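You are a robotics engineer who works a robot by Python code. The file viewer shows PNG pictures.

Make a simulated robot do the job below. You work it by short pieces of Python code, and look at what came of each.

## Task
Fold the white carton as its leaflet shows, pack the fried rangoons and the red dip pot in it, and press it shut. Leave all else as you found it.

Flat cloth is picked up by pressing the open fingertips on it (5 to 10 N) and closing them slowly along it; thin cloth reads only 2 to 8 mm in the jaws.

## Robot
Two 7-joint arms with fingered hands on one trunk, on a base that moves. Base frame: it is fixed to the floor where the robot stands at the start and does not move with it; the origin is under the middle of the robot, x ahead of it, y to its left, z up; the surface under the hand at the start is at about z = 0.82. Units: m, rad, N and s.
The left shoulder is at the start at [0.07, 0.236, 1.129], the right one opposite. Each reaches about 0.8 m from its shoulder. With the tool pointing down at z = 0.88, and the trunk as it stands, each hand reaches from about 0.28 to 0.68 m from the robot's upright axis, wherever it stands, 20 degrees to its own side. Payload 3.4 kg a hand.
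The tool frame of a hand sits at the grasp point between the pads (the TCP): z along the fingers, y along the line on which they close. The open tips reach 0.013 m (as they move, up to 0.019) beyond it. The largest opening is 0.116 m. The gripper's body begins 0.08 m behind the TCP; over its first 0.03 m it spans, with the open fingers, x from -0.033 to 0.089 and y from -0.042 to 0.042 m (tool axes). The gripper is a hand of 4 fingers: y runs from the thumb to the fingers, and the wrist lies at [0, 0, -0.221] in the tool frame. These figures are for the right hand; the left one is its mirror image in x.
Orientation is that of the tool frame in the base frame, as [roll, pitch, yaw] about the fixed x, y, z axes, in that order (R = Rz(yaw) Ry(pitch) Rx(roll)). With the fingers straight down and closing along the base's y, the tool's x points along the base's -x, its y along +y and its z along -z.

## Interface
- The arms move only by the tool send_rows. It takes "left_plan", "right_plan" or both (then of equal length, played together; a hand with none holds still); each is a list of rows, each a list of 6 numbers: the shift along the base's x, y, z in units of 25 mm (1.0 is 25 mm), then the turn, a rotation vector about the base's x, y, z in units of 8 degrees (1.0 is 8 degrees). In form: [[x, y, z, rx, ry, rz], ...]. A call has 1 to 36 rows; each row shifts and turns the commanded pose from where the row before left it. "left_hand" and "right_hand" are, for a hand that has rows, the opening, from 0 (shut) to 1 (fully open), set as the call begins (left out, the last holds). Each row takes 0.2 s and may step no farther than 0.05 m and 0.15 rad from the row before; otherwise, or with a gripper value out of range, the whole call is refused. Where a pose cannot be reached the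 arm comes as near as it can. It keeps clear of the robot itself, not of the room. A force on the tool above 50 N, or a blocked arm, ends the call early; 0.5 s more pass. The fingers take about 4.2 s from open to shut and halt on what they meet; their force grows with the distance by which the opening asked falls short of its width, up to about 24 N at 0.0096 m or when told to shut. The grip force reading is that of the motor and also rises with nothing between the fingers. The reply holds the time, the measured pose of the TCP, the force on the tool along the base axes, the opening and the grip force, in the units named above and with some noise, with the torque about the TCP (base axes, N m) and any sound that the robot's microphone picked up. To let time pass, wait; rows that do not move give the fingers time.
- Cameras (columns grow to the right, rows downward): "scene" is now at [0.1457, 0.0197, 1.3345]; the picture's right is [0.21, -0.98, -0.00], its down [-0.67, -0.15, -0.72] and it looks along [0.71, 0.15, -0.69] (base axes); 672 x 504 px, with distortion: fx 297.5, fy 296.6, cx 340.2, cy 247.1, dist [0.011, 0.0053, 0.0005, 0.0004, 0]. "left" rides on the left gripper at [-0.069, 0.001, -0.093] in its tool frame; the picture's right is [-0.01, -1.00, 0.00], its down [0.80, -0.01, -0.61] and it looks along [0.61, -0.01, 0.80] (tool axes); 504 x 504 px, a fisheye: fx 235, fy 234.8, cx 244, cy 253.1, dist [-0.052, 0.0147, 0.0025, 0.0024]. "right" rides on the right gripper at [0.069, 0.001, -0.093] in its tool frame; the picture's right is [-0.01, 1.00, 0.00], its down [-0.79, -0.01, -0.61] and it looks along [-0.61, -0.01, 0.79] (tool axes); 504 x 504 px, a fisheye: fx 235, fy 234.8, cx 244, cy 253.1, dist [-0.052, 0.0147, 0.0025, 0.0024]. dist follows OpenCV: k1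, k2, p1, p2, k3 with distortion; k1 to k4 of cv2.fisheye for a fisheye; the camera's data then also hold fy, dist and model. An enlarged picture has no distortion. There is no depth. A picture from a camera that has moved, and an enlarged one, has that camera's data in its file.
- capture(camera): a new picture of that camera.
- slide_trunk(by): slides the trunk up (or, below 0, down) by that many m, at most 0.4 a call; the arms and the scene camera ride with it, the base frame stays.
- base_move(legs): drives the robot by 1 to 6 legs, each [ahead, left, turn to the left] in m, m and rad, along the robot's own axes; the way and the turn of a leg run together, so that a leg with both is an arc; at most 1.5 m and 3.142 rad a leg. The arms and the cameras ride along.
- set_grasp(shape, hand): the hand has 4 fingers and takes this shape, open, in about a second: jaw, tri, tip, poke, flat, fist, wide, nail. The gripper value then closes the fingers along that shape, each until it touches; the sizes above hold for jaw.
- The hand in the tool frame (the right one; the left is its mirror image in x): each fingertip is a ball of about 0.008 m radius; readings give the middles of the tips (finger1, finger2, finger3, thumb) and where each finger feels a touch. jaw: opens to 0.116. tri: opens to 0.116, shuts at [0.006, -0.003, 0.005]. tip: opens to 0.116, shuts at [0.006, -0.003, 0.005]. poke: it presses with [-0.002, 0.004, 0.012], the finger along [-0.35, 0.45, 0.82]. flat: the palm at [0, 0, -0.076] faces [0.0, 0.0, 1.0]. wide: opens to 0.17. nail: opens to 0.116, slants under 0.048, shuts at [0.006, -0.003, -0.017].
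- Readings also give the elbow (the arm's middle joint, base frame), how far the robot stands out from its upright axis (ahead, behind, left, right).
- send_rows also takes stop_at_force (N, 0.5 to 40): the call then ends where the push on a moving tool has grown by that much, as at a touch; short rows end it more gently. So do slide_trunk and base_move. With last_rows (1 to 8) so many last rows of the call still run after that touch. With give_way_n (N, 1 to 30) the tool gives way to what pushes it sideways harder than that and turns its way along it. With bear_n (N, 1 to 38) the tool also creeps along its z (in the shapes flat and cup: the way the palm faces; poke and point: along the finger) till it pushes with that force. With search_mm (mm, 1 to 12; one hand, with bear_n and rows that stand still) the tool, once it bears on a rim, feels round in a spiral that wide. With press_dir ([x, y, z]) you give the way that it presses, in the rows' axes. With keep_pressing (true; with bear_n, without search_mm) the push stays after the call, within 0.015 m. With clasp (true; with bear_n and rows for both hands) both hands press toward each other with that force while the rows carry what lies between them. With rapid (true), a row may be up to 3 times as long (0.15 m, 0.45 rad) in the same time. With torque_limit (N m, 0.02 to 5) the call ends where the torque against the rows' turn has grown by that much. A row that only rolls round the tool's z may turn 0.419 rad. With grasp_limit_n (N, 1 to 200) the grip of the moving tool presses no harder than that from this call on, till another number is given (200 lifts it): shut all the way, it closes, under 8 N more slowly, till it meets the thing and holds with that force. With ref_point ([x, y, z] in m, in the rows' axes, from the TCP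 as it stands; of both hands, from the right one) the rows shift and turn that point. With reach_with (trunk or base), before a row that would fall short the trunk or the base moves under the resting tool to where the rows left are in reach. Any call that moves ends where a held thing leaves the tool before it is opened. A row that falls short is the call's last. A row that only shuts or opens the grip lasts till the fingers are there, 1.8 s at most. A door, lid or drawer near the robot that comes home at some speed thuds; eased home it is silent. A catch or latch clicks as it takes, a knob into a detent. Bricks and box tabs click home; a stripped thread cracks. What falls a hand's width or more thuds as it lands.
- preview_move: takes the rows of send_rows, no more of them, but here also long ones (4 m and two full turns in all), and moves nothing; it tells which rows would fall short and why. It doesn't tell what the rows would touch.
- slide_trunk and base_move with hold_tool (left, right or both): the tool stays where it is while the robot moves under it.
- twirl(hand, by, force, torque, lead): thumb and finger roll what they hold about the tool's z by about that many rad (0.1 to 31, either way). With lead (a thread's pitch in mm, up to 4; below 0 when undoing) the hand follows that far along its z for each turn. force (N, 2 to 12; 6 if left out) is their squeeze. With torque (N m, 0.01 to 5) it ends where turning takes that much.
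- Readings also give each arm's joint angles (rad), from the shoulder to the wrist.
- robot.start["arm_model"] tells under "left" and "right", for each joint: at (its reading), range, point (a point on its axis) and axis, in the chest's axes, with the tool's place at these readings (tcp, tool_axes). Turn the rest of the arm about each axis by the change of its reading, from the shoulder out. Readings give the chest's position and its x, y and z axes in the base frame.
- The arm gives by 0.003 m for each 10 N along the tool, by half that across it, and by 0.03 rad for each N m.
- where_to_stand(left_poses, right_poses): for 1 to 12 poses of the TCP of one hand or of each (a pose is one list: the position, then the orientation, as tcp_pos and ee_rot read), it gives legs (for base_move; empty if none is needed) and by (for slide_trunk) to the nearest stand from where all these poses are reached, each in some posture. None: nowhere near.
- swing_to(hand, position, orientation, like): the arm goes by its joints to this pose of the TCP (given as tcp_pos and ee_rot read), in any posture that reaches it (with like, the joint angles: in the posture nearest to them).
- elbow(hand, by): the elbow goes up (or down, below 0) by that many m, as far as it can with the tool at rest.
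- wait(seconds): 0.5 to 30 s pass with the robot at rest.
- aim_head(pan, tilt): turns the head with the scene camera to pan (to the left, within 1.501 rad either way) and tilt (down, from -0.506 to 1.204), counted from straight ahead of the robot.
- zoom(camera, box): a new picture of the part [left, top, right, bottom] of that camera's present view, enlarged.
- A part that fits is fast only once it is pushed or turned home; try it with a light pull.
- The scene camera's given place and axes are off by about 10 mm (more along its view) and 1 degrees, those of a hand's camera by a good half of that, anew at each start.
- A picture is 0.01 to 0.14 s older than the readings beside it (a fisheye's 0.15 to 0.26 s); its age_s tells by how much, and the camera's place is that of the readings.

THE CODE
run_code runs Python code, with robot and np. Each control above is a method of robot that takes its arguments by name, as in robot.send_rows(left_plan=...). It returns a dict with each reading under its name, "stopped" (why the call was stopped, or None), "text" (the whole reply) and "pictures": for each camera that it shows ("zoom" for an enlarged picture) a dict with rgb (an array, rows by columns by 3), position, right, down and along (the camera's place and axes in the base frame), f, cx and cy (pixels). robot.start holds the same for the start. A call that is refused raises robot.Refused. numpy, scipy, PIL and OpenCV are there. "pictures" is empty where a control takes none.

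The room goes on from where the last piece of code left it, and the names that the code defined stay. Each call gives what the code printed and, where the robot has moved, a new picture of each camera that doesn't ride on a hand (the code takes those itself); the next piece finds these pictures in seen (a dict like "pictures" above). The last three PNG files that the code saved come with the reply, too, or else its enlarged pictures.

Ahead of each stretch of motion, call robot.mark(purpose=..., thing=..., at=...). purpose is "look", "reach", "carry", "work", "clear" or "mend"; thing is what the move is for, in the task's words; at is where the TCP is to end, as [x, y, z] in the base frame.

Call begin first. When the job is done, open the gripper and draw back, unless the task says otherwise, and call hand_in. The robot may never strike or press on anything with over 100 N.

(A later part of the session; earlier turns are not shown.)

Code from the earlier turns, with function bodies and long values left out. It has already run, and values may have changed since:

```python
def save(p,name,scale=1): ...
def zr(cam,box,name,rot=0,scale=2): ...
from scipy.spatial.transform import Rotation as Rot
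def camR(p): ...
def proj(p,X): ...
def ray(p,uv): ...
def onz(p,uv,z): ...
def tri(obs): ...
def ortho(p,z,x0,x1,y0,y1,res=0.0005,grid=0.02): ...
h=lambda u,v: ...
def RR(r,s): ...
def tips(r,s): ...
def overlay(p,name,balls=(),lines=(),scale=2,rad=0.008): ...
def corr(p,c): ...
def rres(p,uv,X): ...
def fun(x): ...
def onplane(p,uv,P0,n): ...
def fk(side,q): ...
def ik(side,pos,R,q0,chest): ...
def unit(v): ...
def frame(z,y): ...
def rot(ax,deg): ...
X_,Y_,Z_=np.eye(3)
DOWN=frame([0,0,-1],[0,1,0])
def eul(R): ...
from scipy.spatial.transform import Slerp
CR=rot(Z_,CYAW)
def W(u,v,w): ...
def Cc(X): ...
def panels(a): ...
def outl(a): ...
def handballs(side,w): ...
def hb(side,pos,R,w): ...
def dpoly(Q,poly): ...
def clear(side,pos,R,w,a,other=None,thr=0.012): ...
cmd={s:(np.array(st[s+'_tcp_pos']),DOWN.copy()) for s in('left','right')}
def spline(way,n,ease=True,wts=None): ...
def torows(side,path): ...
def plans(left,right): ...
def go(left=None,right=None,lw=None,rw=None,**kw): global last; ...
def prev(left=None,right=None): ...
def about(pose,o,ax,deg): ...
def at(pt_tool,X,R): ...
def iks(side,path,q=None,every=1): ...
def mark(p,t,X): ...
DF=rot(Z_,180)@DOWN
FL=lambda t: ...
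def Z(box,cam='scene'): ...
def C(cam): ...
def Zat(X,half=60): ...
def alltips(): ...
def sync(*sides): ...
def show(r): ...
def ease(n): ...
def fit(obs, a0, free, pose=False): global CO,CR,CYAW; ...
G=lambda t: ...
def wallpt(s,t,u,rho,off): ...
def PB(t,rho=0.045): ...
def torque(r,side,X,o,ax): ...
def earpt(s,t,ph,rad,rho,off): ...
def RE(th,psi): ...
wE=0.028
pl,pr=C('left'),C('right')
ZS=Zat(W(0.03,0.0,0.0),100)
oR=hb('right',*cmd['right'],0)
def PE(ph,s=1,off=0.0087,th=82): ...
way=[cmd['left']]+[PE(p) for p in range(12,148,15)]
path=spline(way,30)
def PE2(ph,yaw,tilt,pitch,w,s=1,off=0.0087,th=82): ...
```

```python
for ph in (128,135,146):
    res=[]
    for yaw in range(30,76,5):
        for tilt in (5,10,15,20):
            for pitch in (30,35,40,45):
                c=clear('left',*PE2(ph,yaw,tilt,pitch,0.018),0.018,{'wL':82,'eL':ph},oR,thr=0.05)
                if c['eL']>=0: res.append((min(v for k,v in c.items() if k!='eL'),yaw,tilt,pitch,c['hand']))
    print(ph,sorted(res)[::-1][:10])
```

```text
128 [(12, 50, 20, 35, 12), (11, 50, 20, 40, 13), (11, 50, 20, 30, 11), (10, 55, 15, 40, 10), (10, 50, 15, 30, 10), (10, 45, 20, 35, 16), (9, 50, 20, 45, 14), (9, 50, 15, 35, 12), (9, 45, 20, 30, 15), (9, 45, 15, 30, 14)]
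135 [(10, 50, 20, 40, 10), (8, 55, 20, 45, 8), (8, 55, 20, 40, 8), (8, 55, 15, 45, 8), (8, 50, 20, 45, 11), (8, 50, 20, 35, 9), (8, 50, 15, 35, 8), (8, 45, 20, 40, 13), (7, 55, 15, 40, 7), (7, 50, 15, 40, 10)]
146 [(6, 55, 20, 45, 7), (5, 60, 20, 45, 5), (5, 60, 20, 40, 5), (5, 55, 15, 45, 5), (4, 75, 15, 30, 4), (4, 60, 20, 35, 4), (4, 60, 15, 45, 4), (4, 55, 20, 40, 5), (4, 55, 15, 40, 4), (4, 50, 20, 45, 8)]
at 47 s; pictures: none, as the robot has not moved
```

```python
wE=0.019
def PE(ph,s=1,off=0.0087,th=82): return PE2(ph,np.interp(ph,[0,90,128,146],[0,48,50,55]),np.interp(ph,[0,90],[10,20]),np.interp(ph,[0,60,120,146],[2,10,33,44]),wE,s,off,th)
for ph in (15,30,60,90,105,120,135,143): print(ph,clear('left',*PE(ph),wE,{'wL':82,'eL':ph},oR,thr=0.015))
way=[cmd['left']]+[PE(p) for p in np.linspace(14,143,10)]
path=spline(way,30)
mark('work','white carton (left ear)',path[-1][0])
r=go(path,lw=wE,stop_at_force=4)
a={'wL':82,'eL':143}
pl,pr=C('left'),C('right')
overlay(pl,'z2.png',alltips(),outl(a));overlay(pr,'z3.png',alltips(),outl(a))
```

```text
15 {'eL': 0, 'f': 12, 'r': 10, 'hand': 71}
30 {'eL': 0, 'f': 14, 'r': 12, 'hand': 59}
60 {'eL': 0, 'hand': 34}
90 {'eL': 0, 'hand': 27}
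105 {'eL': 0, 'hand': 23}
120 {'base': 14, 'eL': 0, 'f': 14, 'hand': 16}
135 {'base': 11, 'wL': 11, 'eL': 0, 'f': 12, 'table': 13, 'hand': 8}
143 {'base': 10, 'wL': 7, 'eL': 0, 'f': 12, 'table': 12, 'hand': 6}
t 53.4 stopped: None
  left [0.5453, 0.0542, 0.8572] err mm [ 0.3  0.6 -0.5] deg [ 0.6 -0.5  0.5] F [0.3, -0.3, 0.9] T [0.0, -0.01, -0.02] w 0.0181 g 0.0 q [ 1.22  0.69 -1.57  1.97 -2.66  1.08  1.05]
  right [0.5874, -0.0137, 0.8336] err mm [-0.2 -1.  -0.2] deg [ 0.1 -0.3 -0.1] F [-0.3, -2.9, 8.2] T [-0.02, -0.11, -0.06] w 0.0 g 24.4 q [ 1.28  0.18 -1.3   0.92 -1.7   1.35  2.28]
   left_touch : [[-0.0234, 0.0177, 0.0136], None, None, None]
   right_still pressing with : 9
at 53 s; pictures: scene, z2.png, z3.png
```

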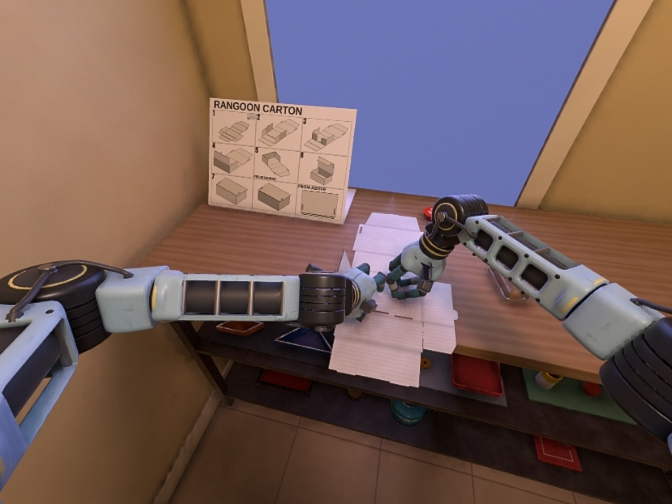

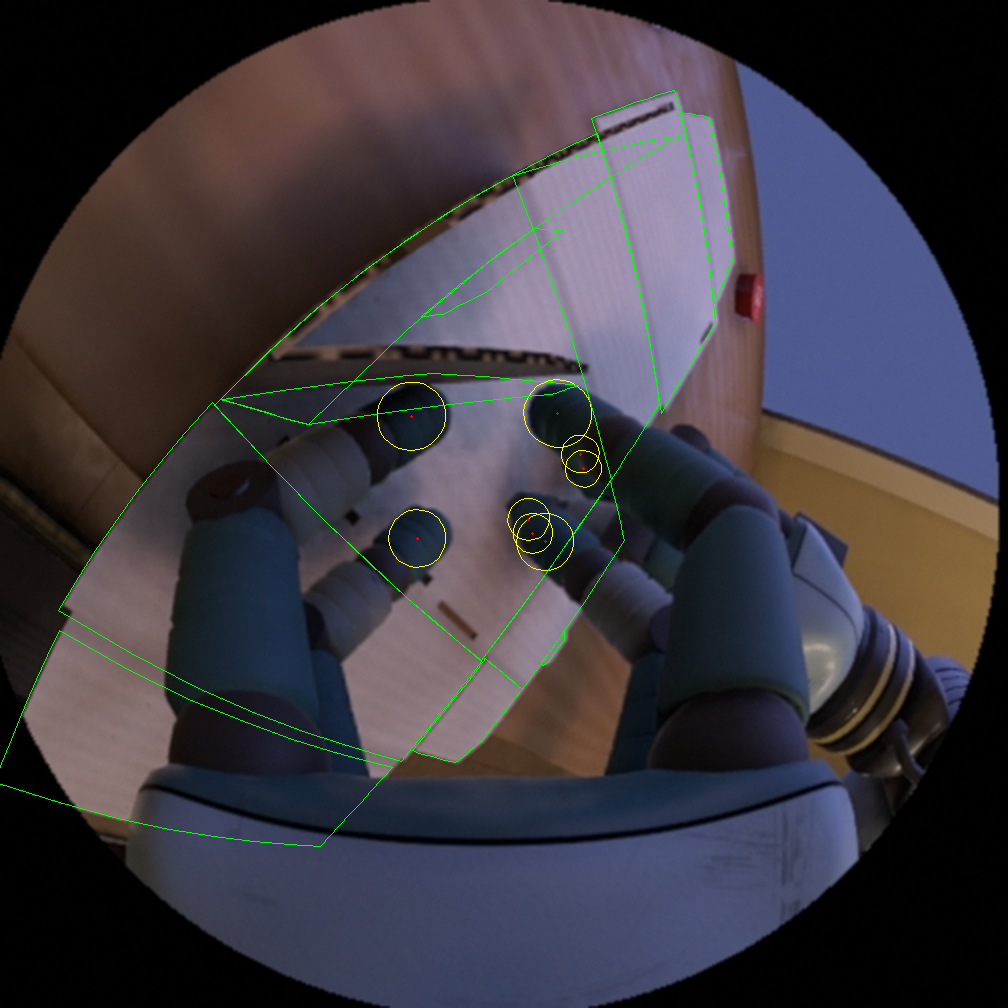

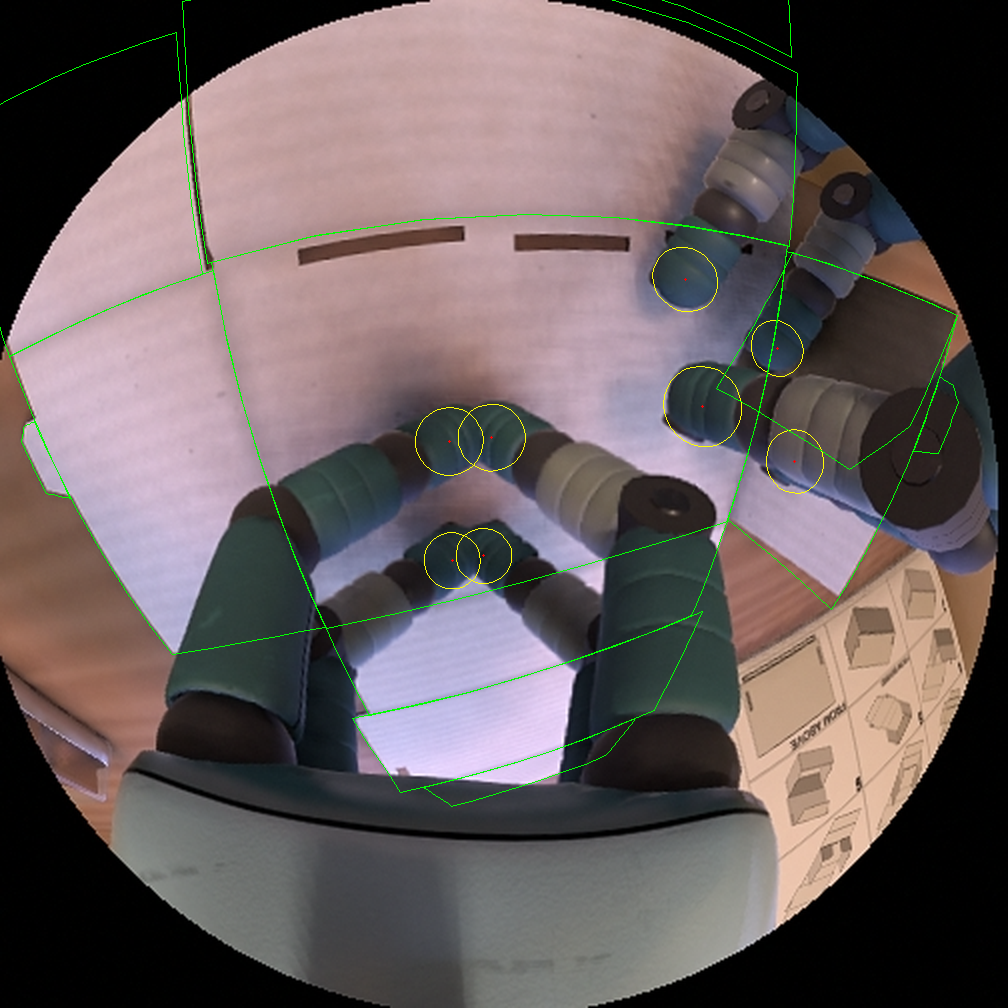

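```python
a=fit([(pl,(274,356),'wL',1),(pl,(672,105),'wL',2),(pl,(587,368),'eL',3)],{'wL':70,'eL':140},['wL','eL'])
sync('left')
up=lambda ps,dz:(ps[0]+np.array([0,0,dz]),ps[1])
way=[cmd['left'],PE(125),PE(105),PE(88),up(PE(72),0.015),(PE(68)[0]+[0,0,0.068],PE(55)[1])]
path=spline(way,14)
for ps in path[6:]: print(clear('left',*ps,wE,{'wL':79,'eL':80},oR))
mark('clear','white carton (left ear)',path[-1][0])
r=go(path)
a={'wL':78,'eL':80}
pl,pr=C('left'),C('right')
overlay(pl,'z2.png',alltips(),outl(a));overlay(pr,'z3.png',alltips(),outl(a))
```

```text
{'wL': 74.2, 'eL': 140.8} [0.5169 0.0213 0.821 ] 0.32 res [2.1 1.5 0.7]
{'eL': -4, 'hand': 26}
{'eL': 1, 'hand': 26}
{'eL': 5, 'hand': 25}
{'eL': 5, 'hand': 26}
{'eL': 5, 'hand': 28}
{'eL': 6, 'hand': 32}
{'hand': 37}
{'hand': 39}
t 56.8 stopped: None
  left [0.4897, 0.0474, 0.9269] err mm [ 0.9 -0.9  0.4] deg [ 0.4 -0.7  0.2] F [0.3, -0.4, -0.4] T [-0.01, 0.01, 0.01] w 0.0182 g 0.1 q [ 1.5   0.64 -1.47  1.82 -1.68  1.32  0.16]
  right [0.5874, -0.0136, 0.8336] err mm [-0.2 -0.9 -0.2] deg [ 0.1 -0.3 -0.1] F [-0.8, -2.8, 8.6] T [-0.01, -0.1, -0.05] w 0.0 g 24.1 q [ 1.28  0.18 -1.3   0.92 -1.7   1.35  2.28]
   right_still pressing with : 9
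at 57 s; pictures: scene, z2.png, z3.png
```

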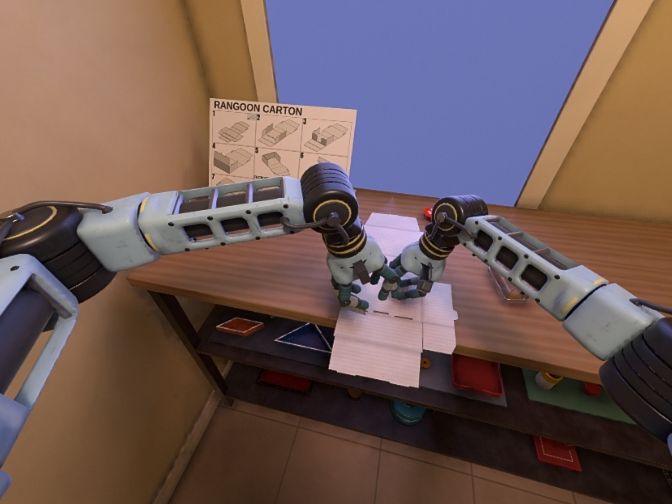

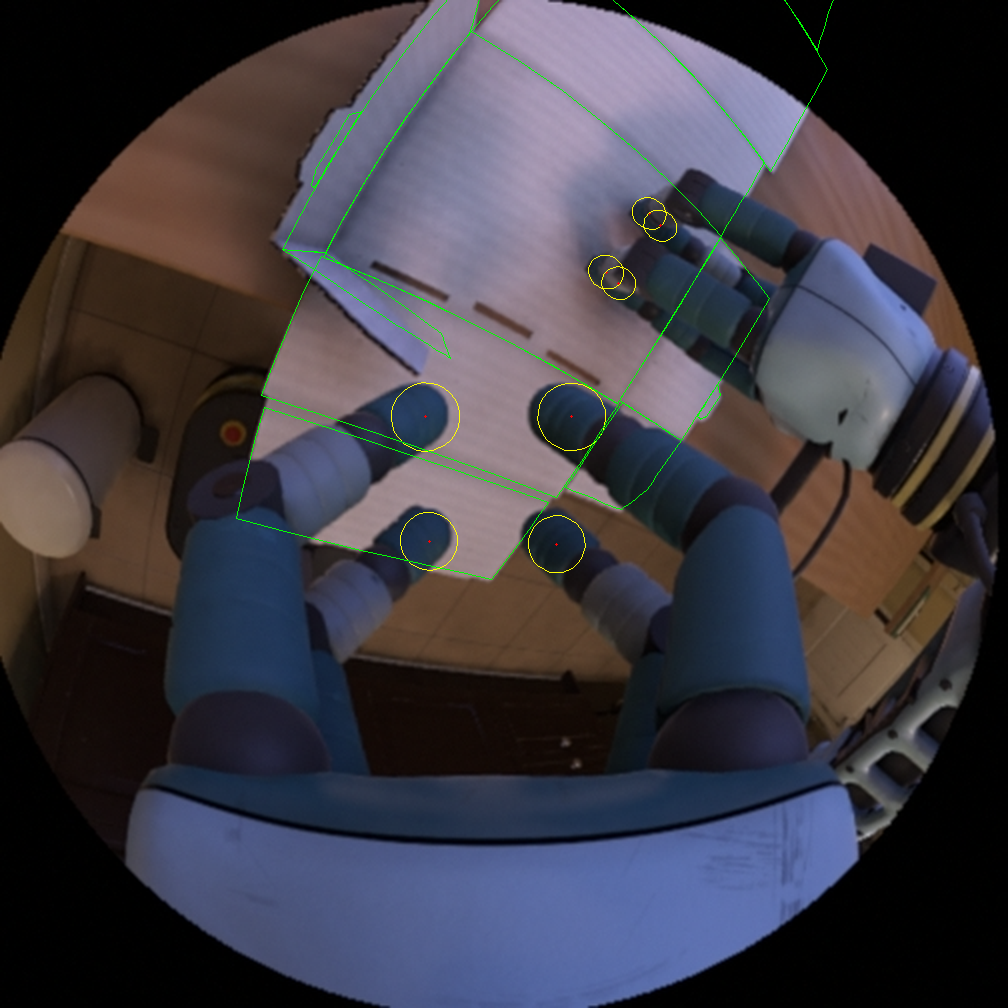

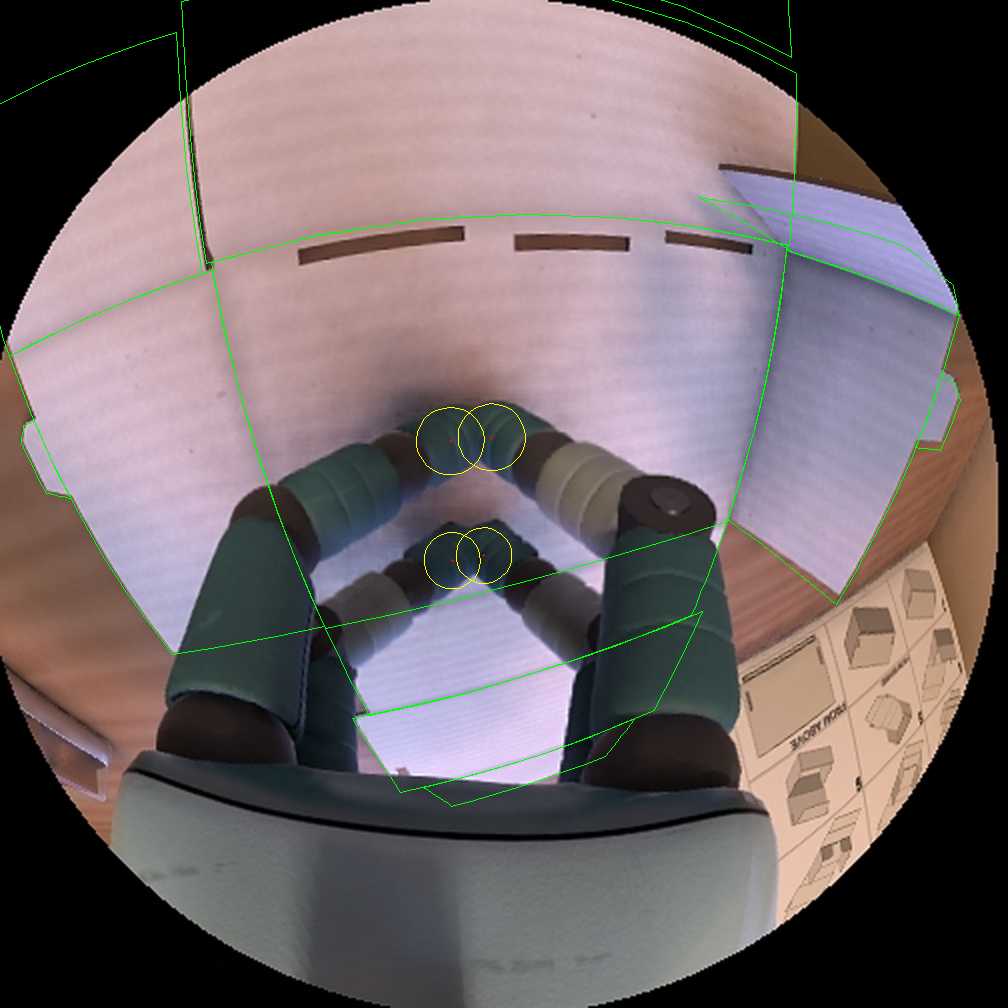

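```python
a=fit([(pl,(273,241),'wL',1),(pl,(421,375),'eL',3),(pr,(720,167),'eL',4),(pr,(837,602),'wL',2)],{'wL':77,'eL':70},['wL','eL']);A=dict(a)
sync('left','right')
DX=np.array([0.07,0,0])
RPR=CR@rot(Z_,-25)@rot(X_,90)@DOWN; pinR=at([-.019,0,.005],W(-0.0455,-0.127,0.0),RPR)
FR=lambda t: about(pinR,W(0,-.083,0),-CR@X_,t)
p8=FR(8);preR=(p8[0]+np.array([-0.02,-0.04,0.0])-DX,p8[1])
Rm=Slerp([0,1],Rot.from_matrix([cmd['right'][1],p8[1]]))
pathR=spline([cmd['right'],(cmd['right'][0]+[-0.003,-0.01,0.03],Rm(0.05).as_matrix()),(np.array([0.46,-0.12,0.89]),Rm(0.6).as_matrix()),preR],18)
holdL=(W(0.106,0.025,0.0007+0.0135),CR@DOWN)
pathL=spline([cmd['left'],(holdL[0]-DX+[0,0,0.085],holdL[1])],14);pathL=[cmd['left']]*4+pathL
for i in range(0,18,2): print(i,clear('left',*pathL[i],0.01,A,hb('right',*pathR[i],min(0.036,0.0055*i))),clear('right',*pathR[i],min(0.036,0.0055*i),A,thr=0.02))
iks('right',pathR+[(FR(t)[0]-DX,FR(t)[1]) for t in range(8,80,8)],every=3)
prev(pathL,pathR);prev(None,pathR[2::3]+[(FR(t)[0]-DX,FR(t)[1]) for t in range(8,80,8)])
```

```text
{'wL': 74.6, 'eL': 71.4} [0.5169 0.0213 0.821 ] 0.32 res [1.2 0.7 1.  1.3]
0 {'hand': 41} {'base': 8, 'table': 10}
2 {'hand': 45} {}
4 {'hand': 49} {}
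6 {'hand': 53} {}
8 {'hand': 88} {}
10 {'hand': 113} {}
12 {'hand': 142} {}
14 {'hand': 175} {}
16 {'hand': 204} {}
0 0.0001 [ 1.28  0.19 -1.29  0.93 -1.68  1.36  2.27] elbow [ 0.33 -0.26  1.06]
3 0.0 [ 1.24  0.38 -1.22  1.18 -1.64  1.31  2.34] elbow [ 0.32 -0.31  1.05]
6 0.0001 [ 1.04  0.73 -1.1   1.61 -1.56  1.12  2.39] elbow [ 0.27 -0.4   1.03]
9 0.0002 [ 0.74  1.1  -0.95  1.96 -1.35  0.79  2.25] elbow [ 0.18 -0.47  1.04]
12 0.0001 [ 0.32  1.32 -0.79  2.1  -0.84  0.48  1.71] elbow [ 0.12 -0.5   1.05]
15 0.0 [-0.23  1.26 -0.48  2.07 -0.31  0.49  1.  ] elbow [ 0.07 -0.49  1.03]
18 0.0002 [-0.16  1.07 -0.59  2.   -0.36  0.47  0.94] elbow [ 0.07 -0.47  0.98]
21 0.0001 [ 1.68  1.25 -2.42  2.3  -1.   -0.11  1.85] elbow [ 0.17 -0.49  1.12]
24 0.0001 [ 2.04  0.92 -2.53  2.45  0.47 -0.52  0.67] elbow [ 0.24 -0.44  1.19]
26 0.0002 [ 2.17  0.57 -2.45  2.43  0.81 -0.73  0.66] elbow [ 0.28 -0.37  1.25]
every row is in reach
left fingertips at the last pose, as now bent (base frame): [[0.571, 0.065, 0.915], [0.533, 0.066, 0.915], [0.533, 0.031, 0.916], [0.571, 0.031, 0.915]]
right fingertips at the last pose, as now bent (base frame): [[0.347, -0.128, 0.829], [0.382, -0.144, 0.829], [0.381, -0.147, 0.821], [0.347, -0.131, 0.82]]
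every row is in reach
right fingertips at the last pose, as now bent (base frame): [[0.367, -0.062, 0.847], [0.402, -0.068, 0.862], [0.401, -0.078, 0.861], [0.367, -0.071, 0.846]]
at 57 s; pictures: scene
```

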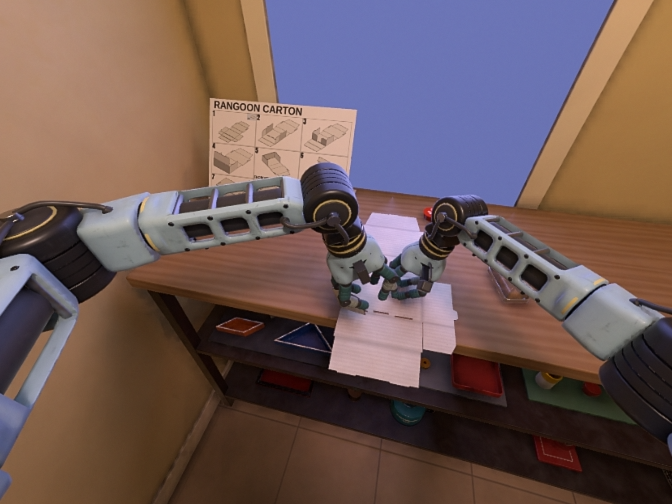

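```python
_hb0=handballs
def handballs(side,w):
    B=_hb0(side,w);m=1 if side=='right' else -1;B[-2]=[-m*.04,0,-.105,.015];return B
for psi,dx in((72,.05),(76,.05),(76,.06)):
    DX=np.array([dx,0,0])
    RPR=CR@rot(Z_,psi-90)@rot(X_,90)@DOWN; pinR=at([-.019,0,.005],W(-0.0455,-0.127,0.0),RPR)
    p8=FR(12);preR=(p8[0]+np.array([-0.015,-0.04,0.0])-DX,p8[1])
    Rm=Slerp([0,1],Rot.from_matrix([cmd['right'][1],p8[1]]))
    pathR=spline([cmd['right'],(cmd['right'][0]+[-0.003,-0.01,0.03],Rm(0.05).as_matrix()),(np.array([0.47,-0.12,0.89]),Rm(0.6).as_matrix()),preR],18)
    print(psi,dx,clear('right',*p8,0.036,A))
    q=iks('right',pathR,every=30);iks('right',[(FR(t)[0]-DX,FR(t)[1]) for t in range(12,80,4)],q,every=4)
    iks('left',[(holdL[0]-DX,holdL[1])])
```

```text
72 0.05 {'eR': 7, 'table': 5}
0 0.0001 [ 1.28  0.19 -1.29  0.92 -1.68  1.36  2.27] elbow [ 0.33 -0.26  1.06]
17 0.0 [-0.08  1.18 -0.58  1.93 -0.43  0.66  1.08] elbow [ 0.08 -0.48  1.01]
0 0.0001 [ 0.08  1.08 -0.71  1.92 -0.57  0.57  1.21] elbow [ 0.1  -0.47  0.99]
4 0.0001 [ 0.48  1.26 -1.06  2.13 -1.08  0.37  1.81] elbow [ 0.13 -0.49  1.04]
8 0.0 [ 0.77  1.23 -1.21  2.26 -1.84  0.59  2.61] elbow [ 0.16 -0.49  1.05]
12 0.0 [ 0.9   1.06 -1.22  2.32 -2.09  1.01  2.88] elbow [ 0.2  -0.46  1.04]
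16 0.0001 [ 1.02  0.8  -1.26  2.27 -2.19  1.44  2.98] elbow [ 0.25 -0.41  1.03]
0 0.0 [ 1.44  0.12 -1.61  0.91 -1.63  1.45 -0.77] elbow [0.34 0.24 1.1 ]
76 0.05 {'eR': 7, 'table': 5}
0 0.0001 [ 1.28  0.19 -1.29  0.92 -1.68  1.36  2.27] elbow [ 0.33 -0.26  1.06]
17 0.0 [ 0.    1.17 -0.62  1.88 -0.48  0.75  1.14] elbow [ 0.09 -0.48  1.01]
0 0.0001 [ 0.13  1.07 -0.73  1.87 -0.61  0.67  1.27] elbow [ 0.11 -0.47  0.99]
4 0.0 [ 0.45  1.22 -0.98  2.08 -1.06  0.5   1.79] elbow [ 0.13 -0.49  1.03]
8 0.0 [ 0.73  1.2  -1.13  2.22 -1.69  0.67  2.47] elbow [ 0.16 -0.48  1.05]
12 0.0 [ 0.89  1.04 -1.16  2.27 -1.97  1.06  2.79] elbow [ 0.2  -0.46  1.04]
16 0.0 [ 1.04  0.79 -1.25  2.23 -2.09  1.44  2.94] elbow [ 0.26 -0.41  1.03]
0 0.0 [ 1.44  0.12 -1.61  0.91 -1.63  1.45 -0.77] elbow [0.34 0.24 1.1 ]
76 0.06 {'eR': 7, 'table': 5}
0 0.0001 [ 1.28  0.19 -1.29  0.92 -1.68  1.36  2.27] elbow [ 0.33 -0.26  1.06]
17 0.0 [-0.04  1.2  -0.62  1.91 -0.44  0.74  1.1 ] elbow [ 0.09 -0.49  1.02]
0 0.0001 [ 0.1   1.09 -0.72  1.91 -0.58  0.65  1.23] elbow [ 0.1  -0.47  0.99]
4 0.0 [ 0.43  1.25 -0.99  2.11 -1.05  0.48  1.78] elbow [ 0.13 -0.49  1.04]
8 0.0 [ 0.71  1.23 -1.13  2.25 -1.71  0.66  2.49] elbow [ 0.15 -0.49  1.05]
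12 0.0 [ 0.86  1.05 -1.15  2.31 -1.99  1.06  2.81] elbow [ 0.2  -0.46  1.04]
16 0.0 [ 1.02  0.8  -1.24  2.26 -2.1   1.46  2.96] elbow [ 0.25 -0.41  1.03]
0 0.0001 [ 1.44  0.16 -1.62  1.   -1.64  1.45 -0.72] elbow [0.34 0.25 1.1 ]
at 57 s; pictures: none, as the robot has not moved
```

```python
DX=np.array([0.06,0,0]);psi=76
RPR=CR@rot(Z_,psi-90)@rot(X_,90)@DF; pinR=at([.019,0,.005],W(-0.0455,-0.127,0.0),RPR)
p8=FR(15);preR=(p8[0]+np.array([-0.018,-0.04,0.0])-DX,p8[1])
Rm=Slerp([0,1],Rot.from_matrix([cmd['right'][1],p8[1]@rot(Z_,180)]))
ss=[0,.08,.3,.55,.8,1];rl=[0,0.0,.26,.54,.8,1]
pp=[cmd['right'][0],cmd['right'][0]+[-0.003,-0.01,0.03],[0.53,-0.075,0.905],[0.46,-0.12,0.90],[0.40,-0.14,0.865],preR[0]]
pathR=spline([(np.array(p),Rm(s).as_matrix()@rot(Z_,-180*k)) for p,s,k in zip(pp,ss,rl)],32,wts=[.1,.25,.26,.25,.2])
print(np.abs(np.linalg.norm(np.array(torows('right',pathR))[:,3:],axis=1)).max()*np.radians(8))
pathL=[cmd['left']]*10+spline([cmd['left'],(holdL[0]-DX+[0,0,0.085],holdL[1])],22)
ok=True
for i in range(0,32):
    c1=clear('left',*pathL[i],0.01,A,hb('right',*pathR[i],min(0.036,0.0055*i)));c2=clear('right',*pathR[i],min(0.036,0.0055*i),A,thr=0.02)
    if i%4==0: print(i,c1,c2)
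    if min(list(c1.values())+list(c2.values()))<3: ok=False
iks('right',pathR,every=5)
t=robot.preview_move(**plans(pathL,pathR))['text'];print(t)
if ok and t.startswith('every row'):
    mark('reach','white carton (right side wall)',preR[0]+DX)
    r=go(pathL,pathR,lw=0.0,rw=0.036,grasp_limit_n=200)
    r=robot.base_move(legs=[[0.06,0,0]]);last=r;show(r);print(r['robot x, y, heading'],r['chest position'])
    ZS=Zat(W(0.03,0.0,0.0),110)
    overlay(ZS,'z1.png',alltips(),outl(A));pl,pr=C('left'),C('right');overlay(pl,'z2.png',alltips(),outl(A));overlay(pr,'z3.png',alltips(),outl(A))
```

```text
0.14152389289753337
0 {'hand': 42} {'base': 2, 'table': 4}
4 {'hand': 44} {}
8 {'hand': 42} {}
12 {'hand': 62} {}
16 {'hand': 106} {}
20 {'hand': 133} {}
24 {'hand': 176} {}
28 {'hand': 197} {}
0 0.0002 [ 1.28  0.18 -1.29  0.91 -1.68  1.35  2.26] elbow [ 0.33 -0.26  1.06]
5 0.0 [ 1.26  0.35 -1.23  1.15 -1.64  1.33  2.17] elbow [ 0.32 -0.31  1.06]
10 0.0 [ 1.15  0.67 -1.13  1.55 -1.54  1.26  1.65] elbow [ 0.28 -0.39  1.05]
15 0.0001 [ 0.91  0.99 -1.    1.87 -1.41  1.03  0.9 ] elbow [ 0.21 -0.45  1.04]
20 0.0001 [ 0.57  1.25 -0.86  2.06 -1.14  0.75 -0.07] elbow [ 0.14 -0.49  1.05]
25 0.0001 [ 0.17  1.32 -0.7   2.06 -0.74  0.62 -1.16] elbow [ 0.11 -0.5   1.05]
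30 0.0 [-0.09  1.23 -0.53  1.98 -0.57  0.68 -1.86] elbow [ 0.08 -0.49  1.02]
31 0.0 [-0.12  1.2  -0.51  1.96 -0.56  0.71 -1.93] elbow [ 0.08 -0.49  1.02]
every row is in reach
left fingertips at the last pose, as now bent (base frame): [[0.581, 0.065, 0.915], [0.543, 0.066, 0.915], [0.543, 0.031, 0.916], [0.581, 0.031, 0.915]]
right fingertips at the last pose, as now bent (base frame): [[0.394, -0.146, 0.821], [0.357, -0.137, 0.821], [0.357, -0.136, 0.83], [0.394, -0.145, 0.83]]
at 57 s; pictures: scene
```

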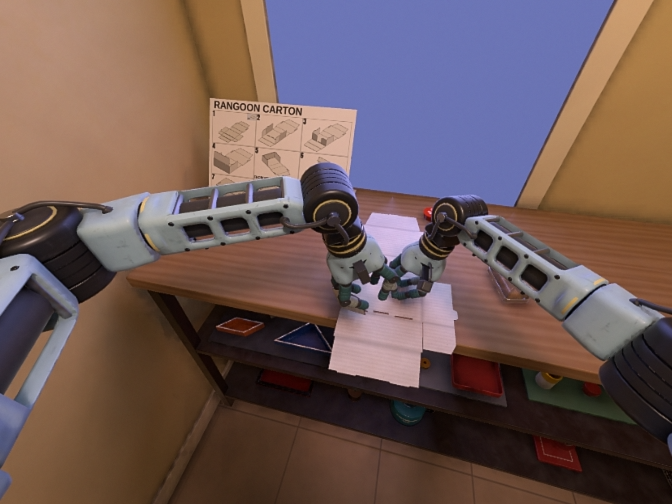

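```python
pathR[0]=up(pathR[0],0.004);pathR[1]=up(pathR[1],0.006);pathR[2]=up(pathR[2],0.005);pathR[3]=up(pathR[3],0.003)
mark('reach','white carton (right side wall)',preR[0]+DX)
r=go(pathL,pathR,lw=0.0,rw=0.036,grasp_limit_n=200)
r=robot.base_move(legs=[[0.06,0,0]]);last=r;show(r);print(r['robot x, y, heading'],r['chest position'])
ZS=Zat(W(0.03,0.0,0.0),110)
overlay(ZS,'z1.png',alltips(),outl(A));pl,pr=C('left'),C('right');overlay(pl,'z2.png',alltips(),outl(A));overlay(pr,'z3.png',alltips(),outl(A))
```

```text
t 64.5 stopped: None
  left [0.5626, 0.0488, 0.9204] err mm [-0.1  1.9  0.2] deg [ 0.1 -0.7 -0.1] F [0.2, 0.3, 0.2] T [-0.01, 0.0, -0.01] w 0.0 g 3.0 q [ 1.58  0.22 -1.54  1.11 -1.59  1.59 -0.68]
  right [0.3754, -0.1436, 0.8287] err mm [ 1.   1.2 -3.8] deg [0.1 0.  0.2] F [-0.5, 0.9, -0.2] T [-0.01, 0.0, 0.0] w 0.0355 g 0.1 q [-0.14  1.19 -0.49  1.97 -0.59  0.7  -1.93]
t 66.2 stopped: None
  left [0.6211, 0.0467, 0.9196] err mm [58.4 -0.2 -0.6] deg [ 0.1 -0.7 -0.1] F [0.0, 0.4, 0.5] T [-0.02, 0.02, -0.02] w 0.0 g 3.3 q [ 1.58  0.22 -1.54  1.11 -1.59  1.59 -0.68]
  right [0.4347, -0.144, 0.8296] err mm [60.3  0.8 -2.9] deg [ 0.1 -0.2 -0. ] F [-0.7, -0.8, -0.6] T [0.01, -0.01, 0.02] w 0.0355 g 0.1 q [-0.14  1.19 -0.49  1.97 -0.58  0.7  -1.93]
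[0.0604, 0.0025, -0.005] [0.0629, -0.0012, 1.1301]
at 66 s; pictures: scene, z1.png, z2.png, z3.png
```

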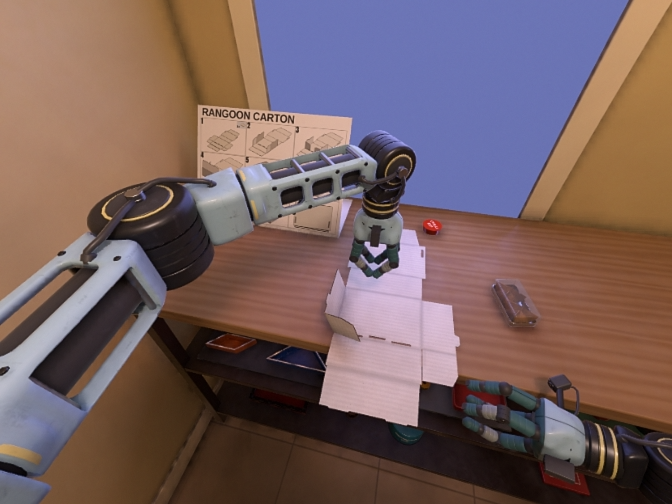

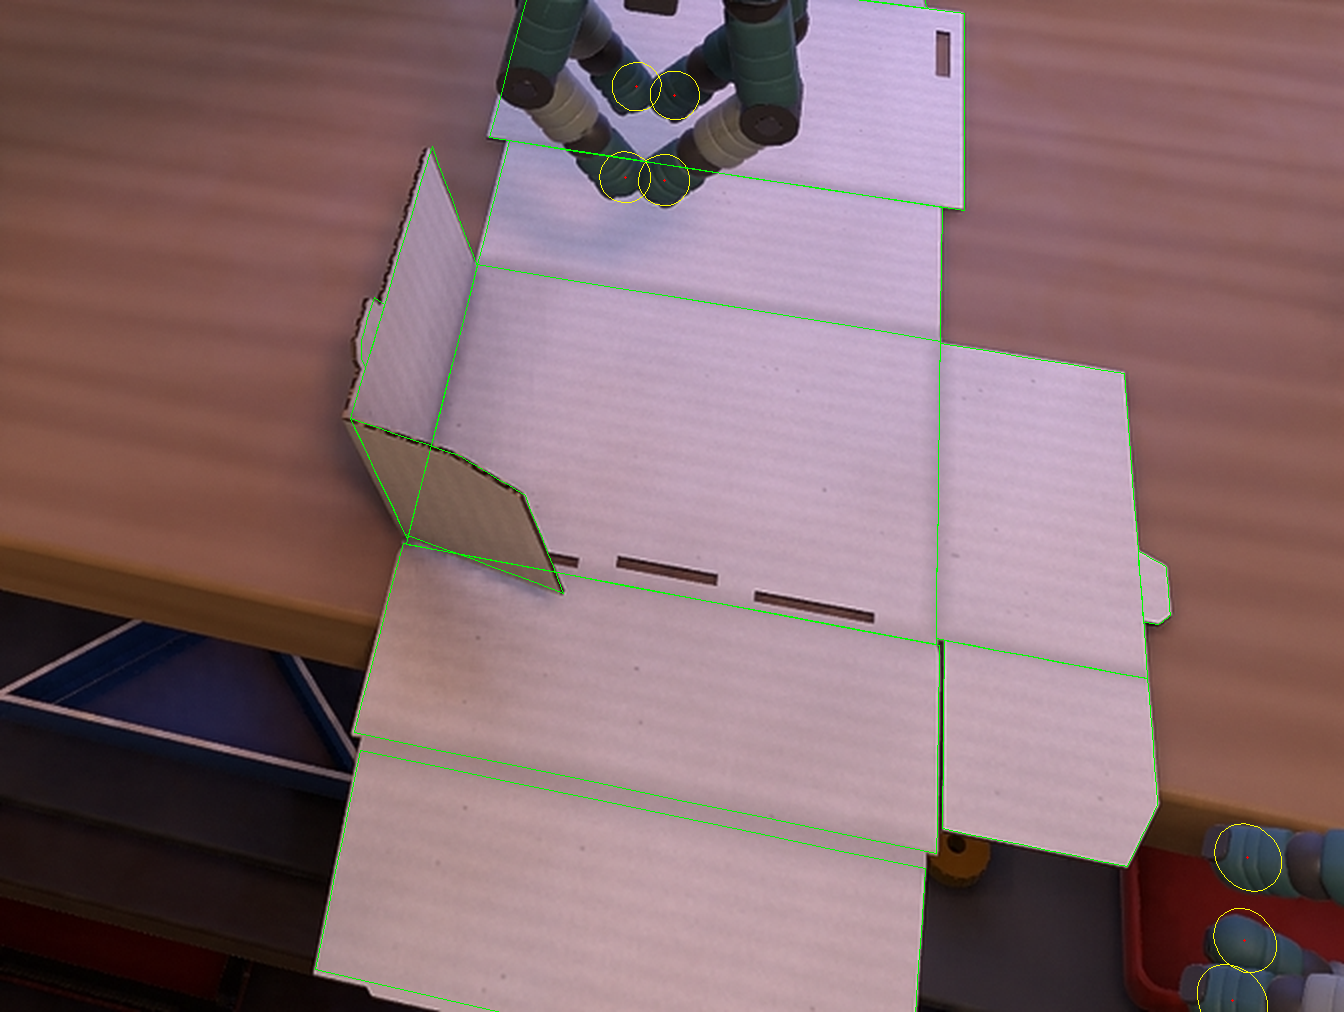

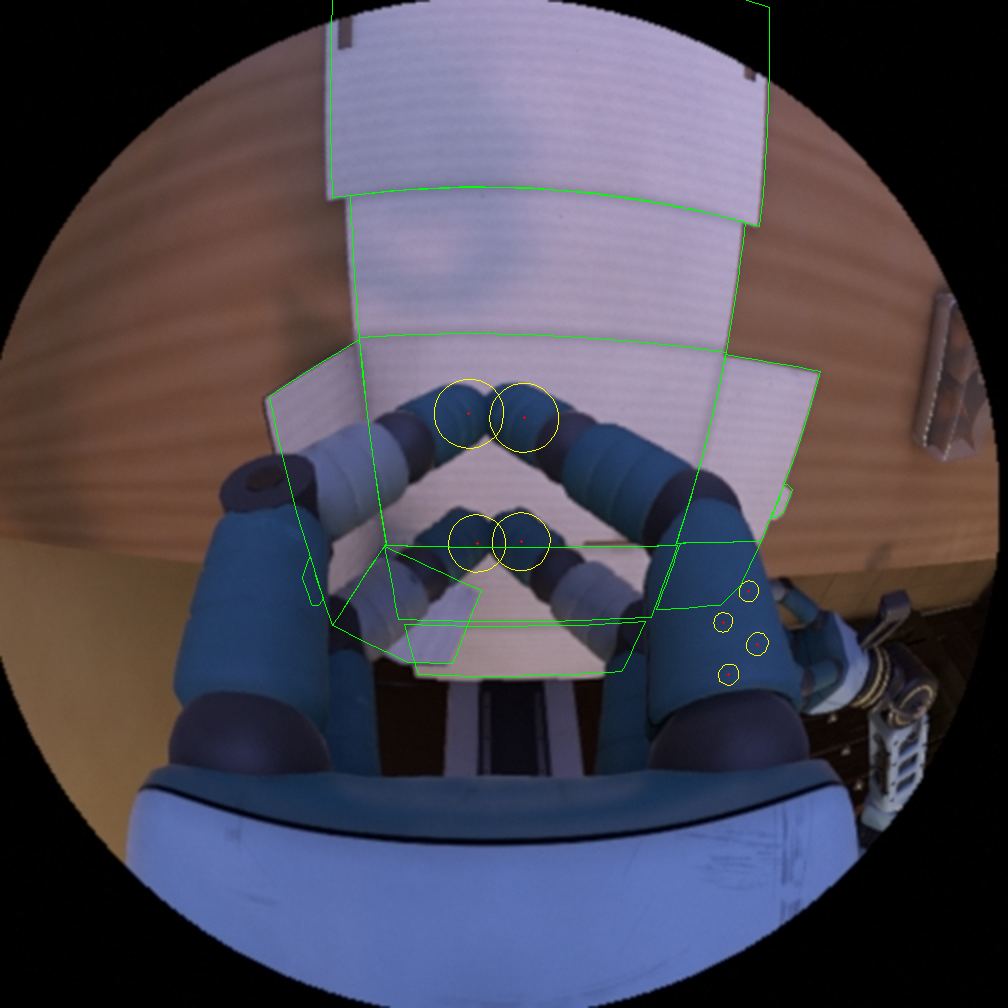

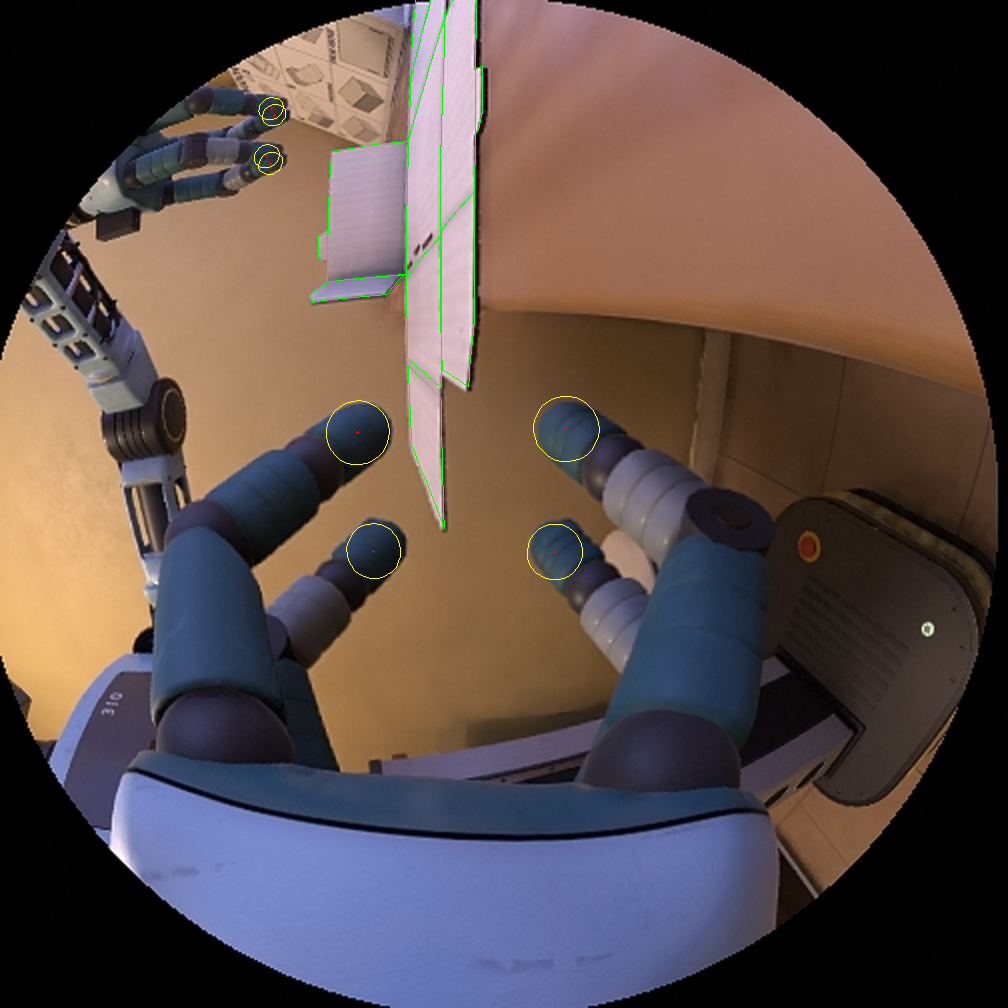

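```python
ZR1=Zat([0.665,-0.245,0.84],45);ZD1=Zat([0.885,-0.08,0.83],45)
sync('left','right')
mark('reach','white carton (right side wall)',p8[0])
r=go(spline([cmd['left'],up(holdL,0.004)],8),spline([cmd['right'],p8],8),rw=0.032)
sync('left')
mark('work','white carton (hold the base down)',holdL[0])
r=go(left=[cmd['left']]*3,bear_n=14,press_dir=[0,0,-1],keep_pressing=True)
mark('reach','white carton (right side wall)',p8[0])
r=go(right=[p8]*2,rw=0.0,grasp_limit_n=8)
sync('right');p0=cmd['right']
if r.get('right_touch') and sum(t is not None for t in r['right_touch'])>=2:
    path=[about(p0,W(0,-.083,0),-CR@X_,t) for t in 60*ease(14)]
    mark('work','white carton (right side wall)',path[-1][0])
    r=go(right=path)
a=dict(A,wR=62,eR=14)
ZS=Zat(W(0.03,0.0,0.0),110)
overlay(ZS,'z1.png',alltips(),outl(a));pl,pr=C('left'),C('right');overlay(pl,'z2.png',alltips(),outl(a));overlay(pr,'z3.png',alltips(),outl(a))
```

```text
t 68.3 stopped: None
  left [0.6249, 0.0475, 0.839] err mm [ 2.2  0.6 -0.2] deg [ 0.2 -0.7 -0.2] F [0.1, -0.9, 0.4] T [0.02, 0.02, -0.03] w 0.0 g 3.2 q [ 1.45  0.19 -1.61  1.05 -1.66  1.46 -0.7 ]
  right [0.453, -0.1035, 0.8328] err mm [0.6 1.3 0.3] deg [ 0.1 -0.2 -0. ] F [0.6, -0.1, 0.9] T [0.01, 0.0, -0.03] w 0.0331 g 0.0 q [ 0.04  1.09 -0.63  1.97 -0.75  0.64 -1.77]
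t 69.5 stopped: None
  left [0.6232, 0.0492, 0.8351] err mm [0. 0. 0.] deg [ 0.2 -0.7 -0.2] F [1.1, 4.3, 16.8] T [0.12, 0.19, -0.1] w 0.0 g 24.0 q [ 1.44  0.18 -1.61  1.03 -1.66  1.45 -0.71]
  right [0.4517, -0.1037, 0.8308] err mm [-0.7  1.1 -1.7] deg [-0.  -0.1 -0. ] F [-0.2, -0.1, -0.4] T [0.0, 0.02, 0.01] w 0.0331 g 0.0 q [ 0.04  1.09 -0.63  1.96 -0.75  0.64 -1.77]
   left_mean force : [1.15, 1.54, 10.0]
   left_still pressing with : 14
   right_mean force : [-0.1, -0.27, 0.33]
t 72.5 stopped: None
  left [0.6232, 0.049, 0.8353] err mm [ 0.  -0.2  0.2] deg [ 0.2 -0.7 -0.2] F [-0.5, 2.4, 14.3] T [0.12, 0.14, -0.1] w 0.0 g 23.8 q [ 1.44  0.18 -1.61  1.03 -1.66  1.45 -0.71]
  right [0.4519, -0.1035, 0.8321] err mm [-0.5  1.3 -0.4] deg [ 0.  -0.   0.1] F [-0.1, 1.7, 0.6] T [0.03, 0.02, 0.02] w 0.0 g 8.2 q [ 0.04  1.09 -0.63  1.96 -0.75  0.64 -1.77]
   left_mean force : [0.65, 4.02, 14.92]
   left_still pressing with : 14
   right_mean force : [0.02, 0.31, -0.12]
   right_touch : [[0.0197, 0.0021, 0.0033], None, None, [0.0176, -0.0001, 0.0046]]
t 76.0 stopped: None
  left [0.623, 0.0487, 0.8355] err mm [-0.2 -0.5  0.4] deg [ 0.2 -0.7 -0.4] F [0.4, 2.7, 13.7] T [0.1, 0.17, -0.09] w 0.0 g 24.2 q [ 1.44  0.18 -1.61  1.03 -1.66  1.45 -0.71]
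  right [0.4518, -0.074, 0.8631] err mm [ 0.1 -0.8  0.7] deg [-0.  -0.4 -0.1] F [-2.4, -1.5, 1.1] T [0.01, 0.0, -0.07] w 0.0001 g 8.3 q [ 0.89  0.79 -1.12  2.28 -2.15  1.51 -0.23]
   left_still pressing with : 14
   right_touch : [[0.0201, 0.0028, 0.0031], None, None, [0.017, -0.0017, 0.0047]]
at 76 s; pictures: scene, z1.png, z2.png, z3.png
```

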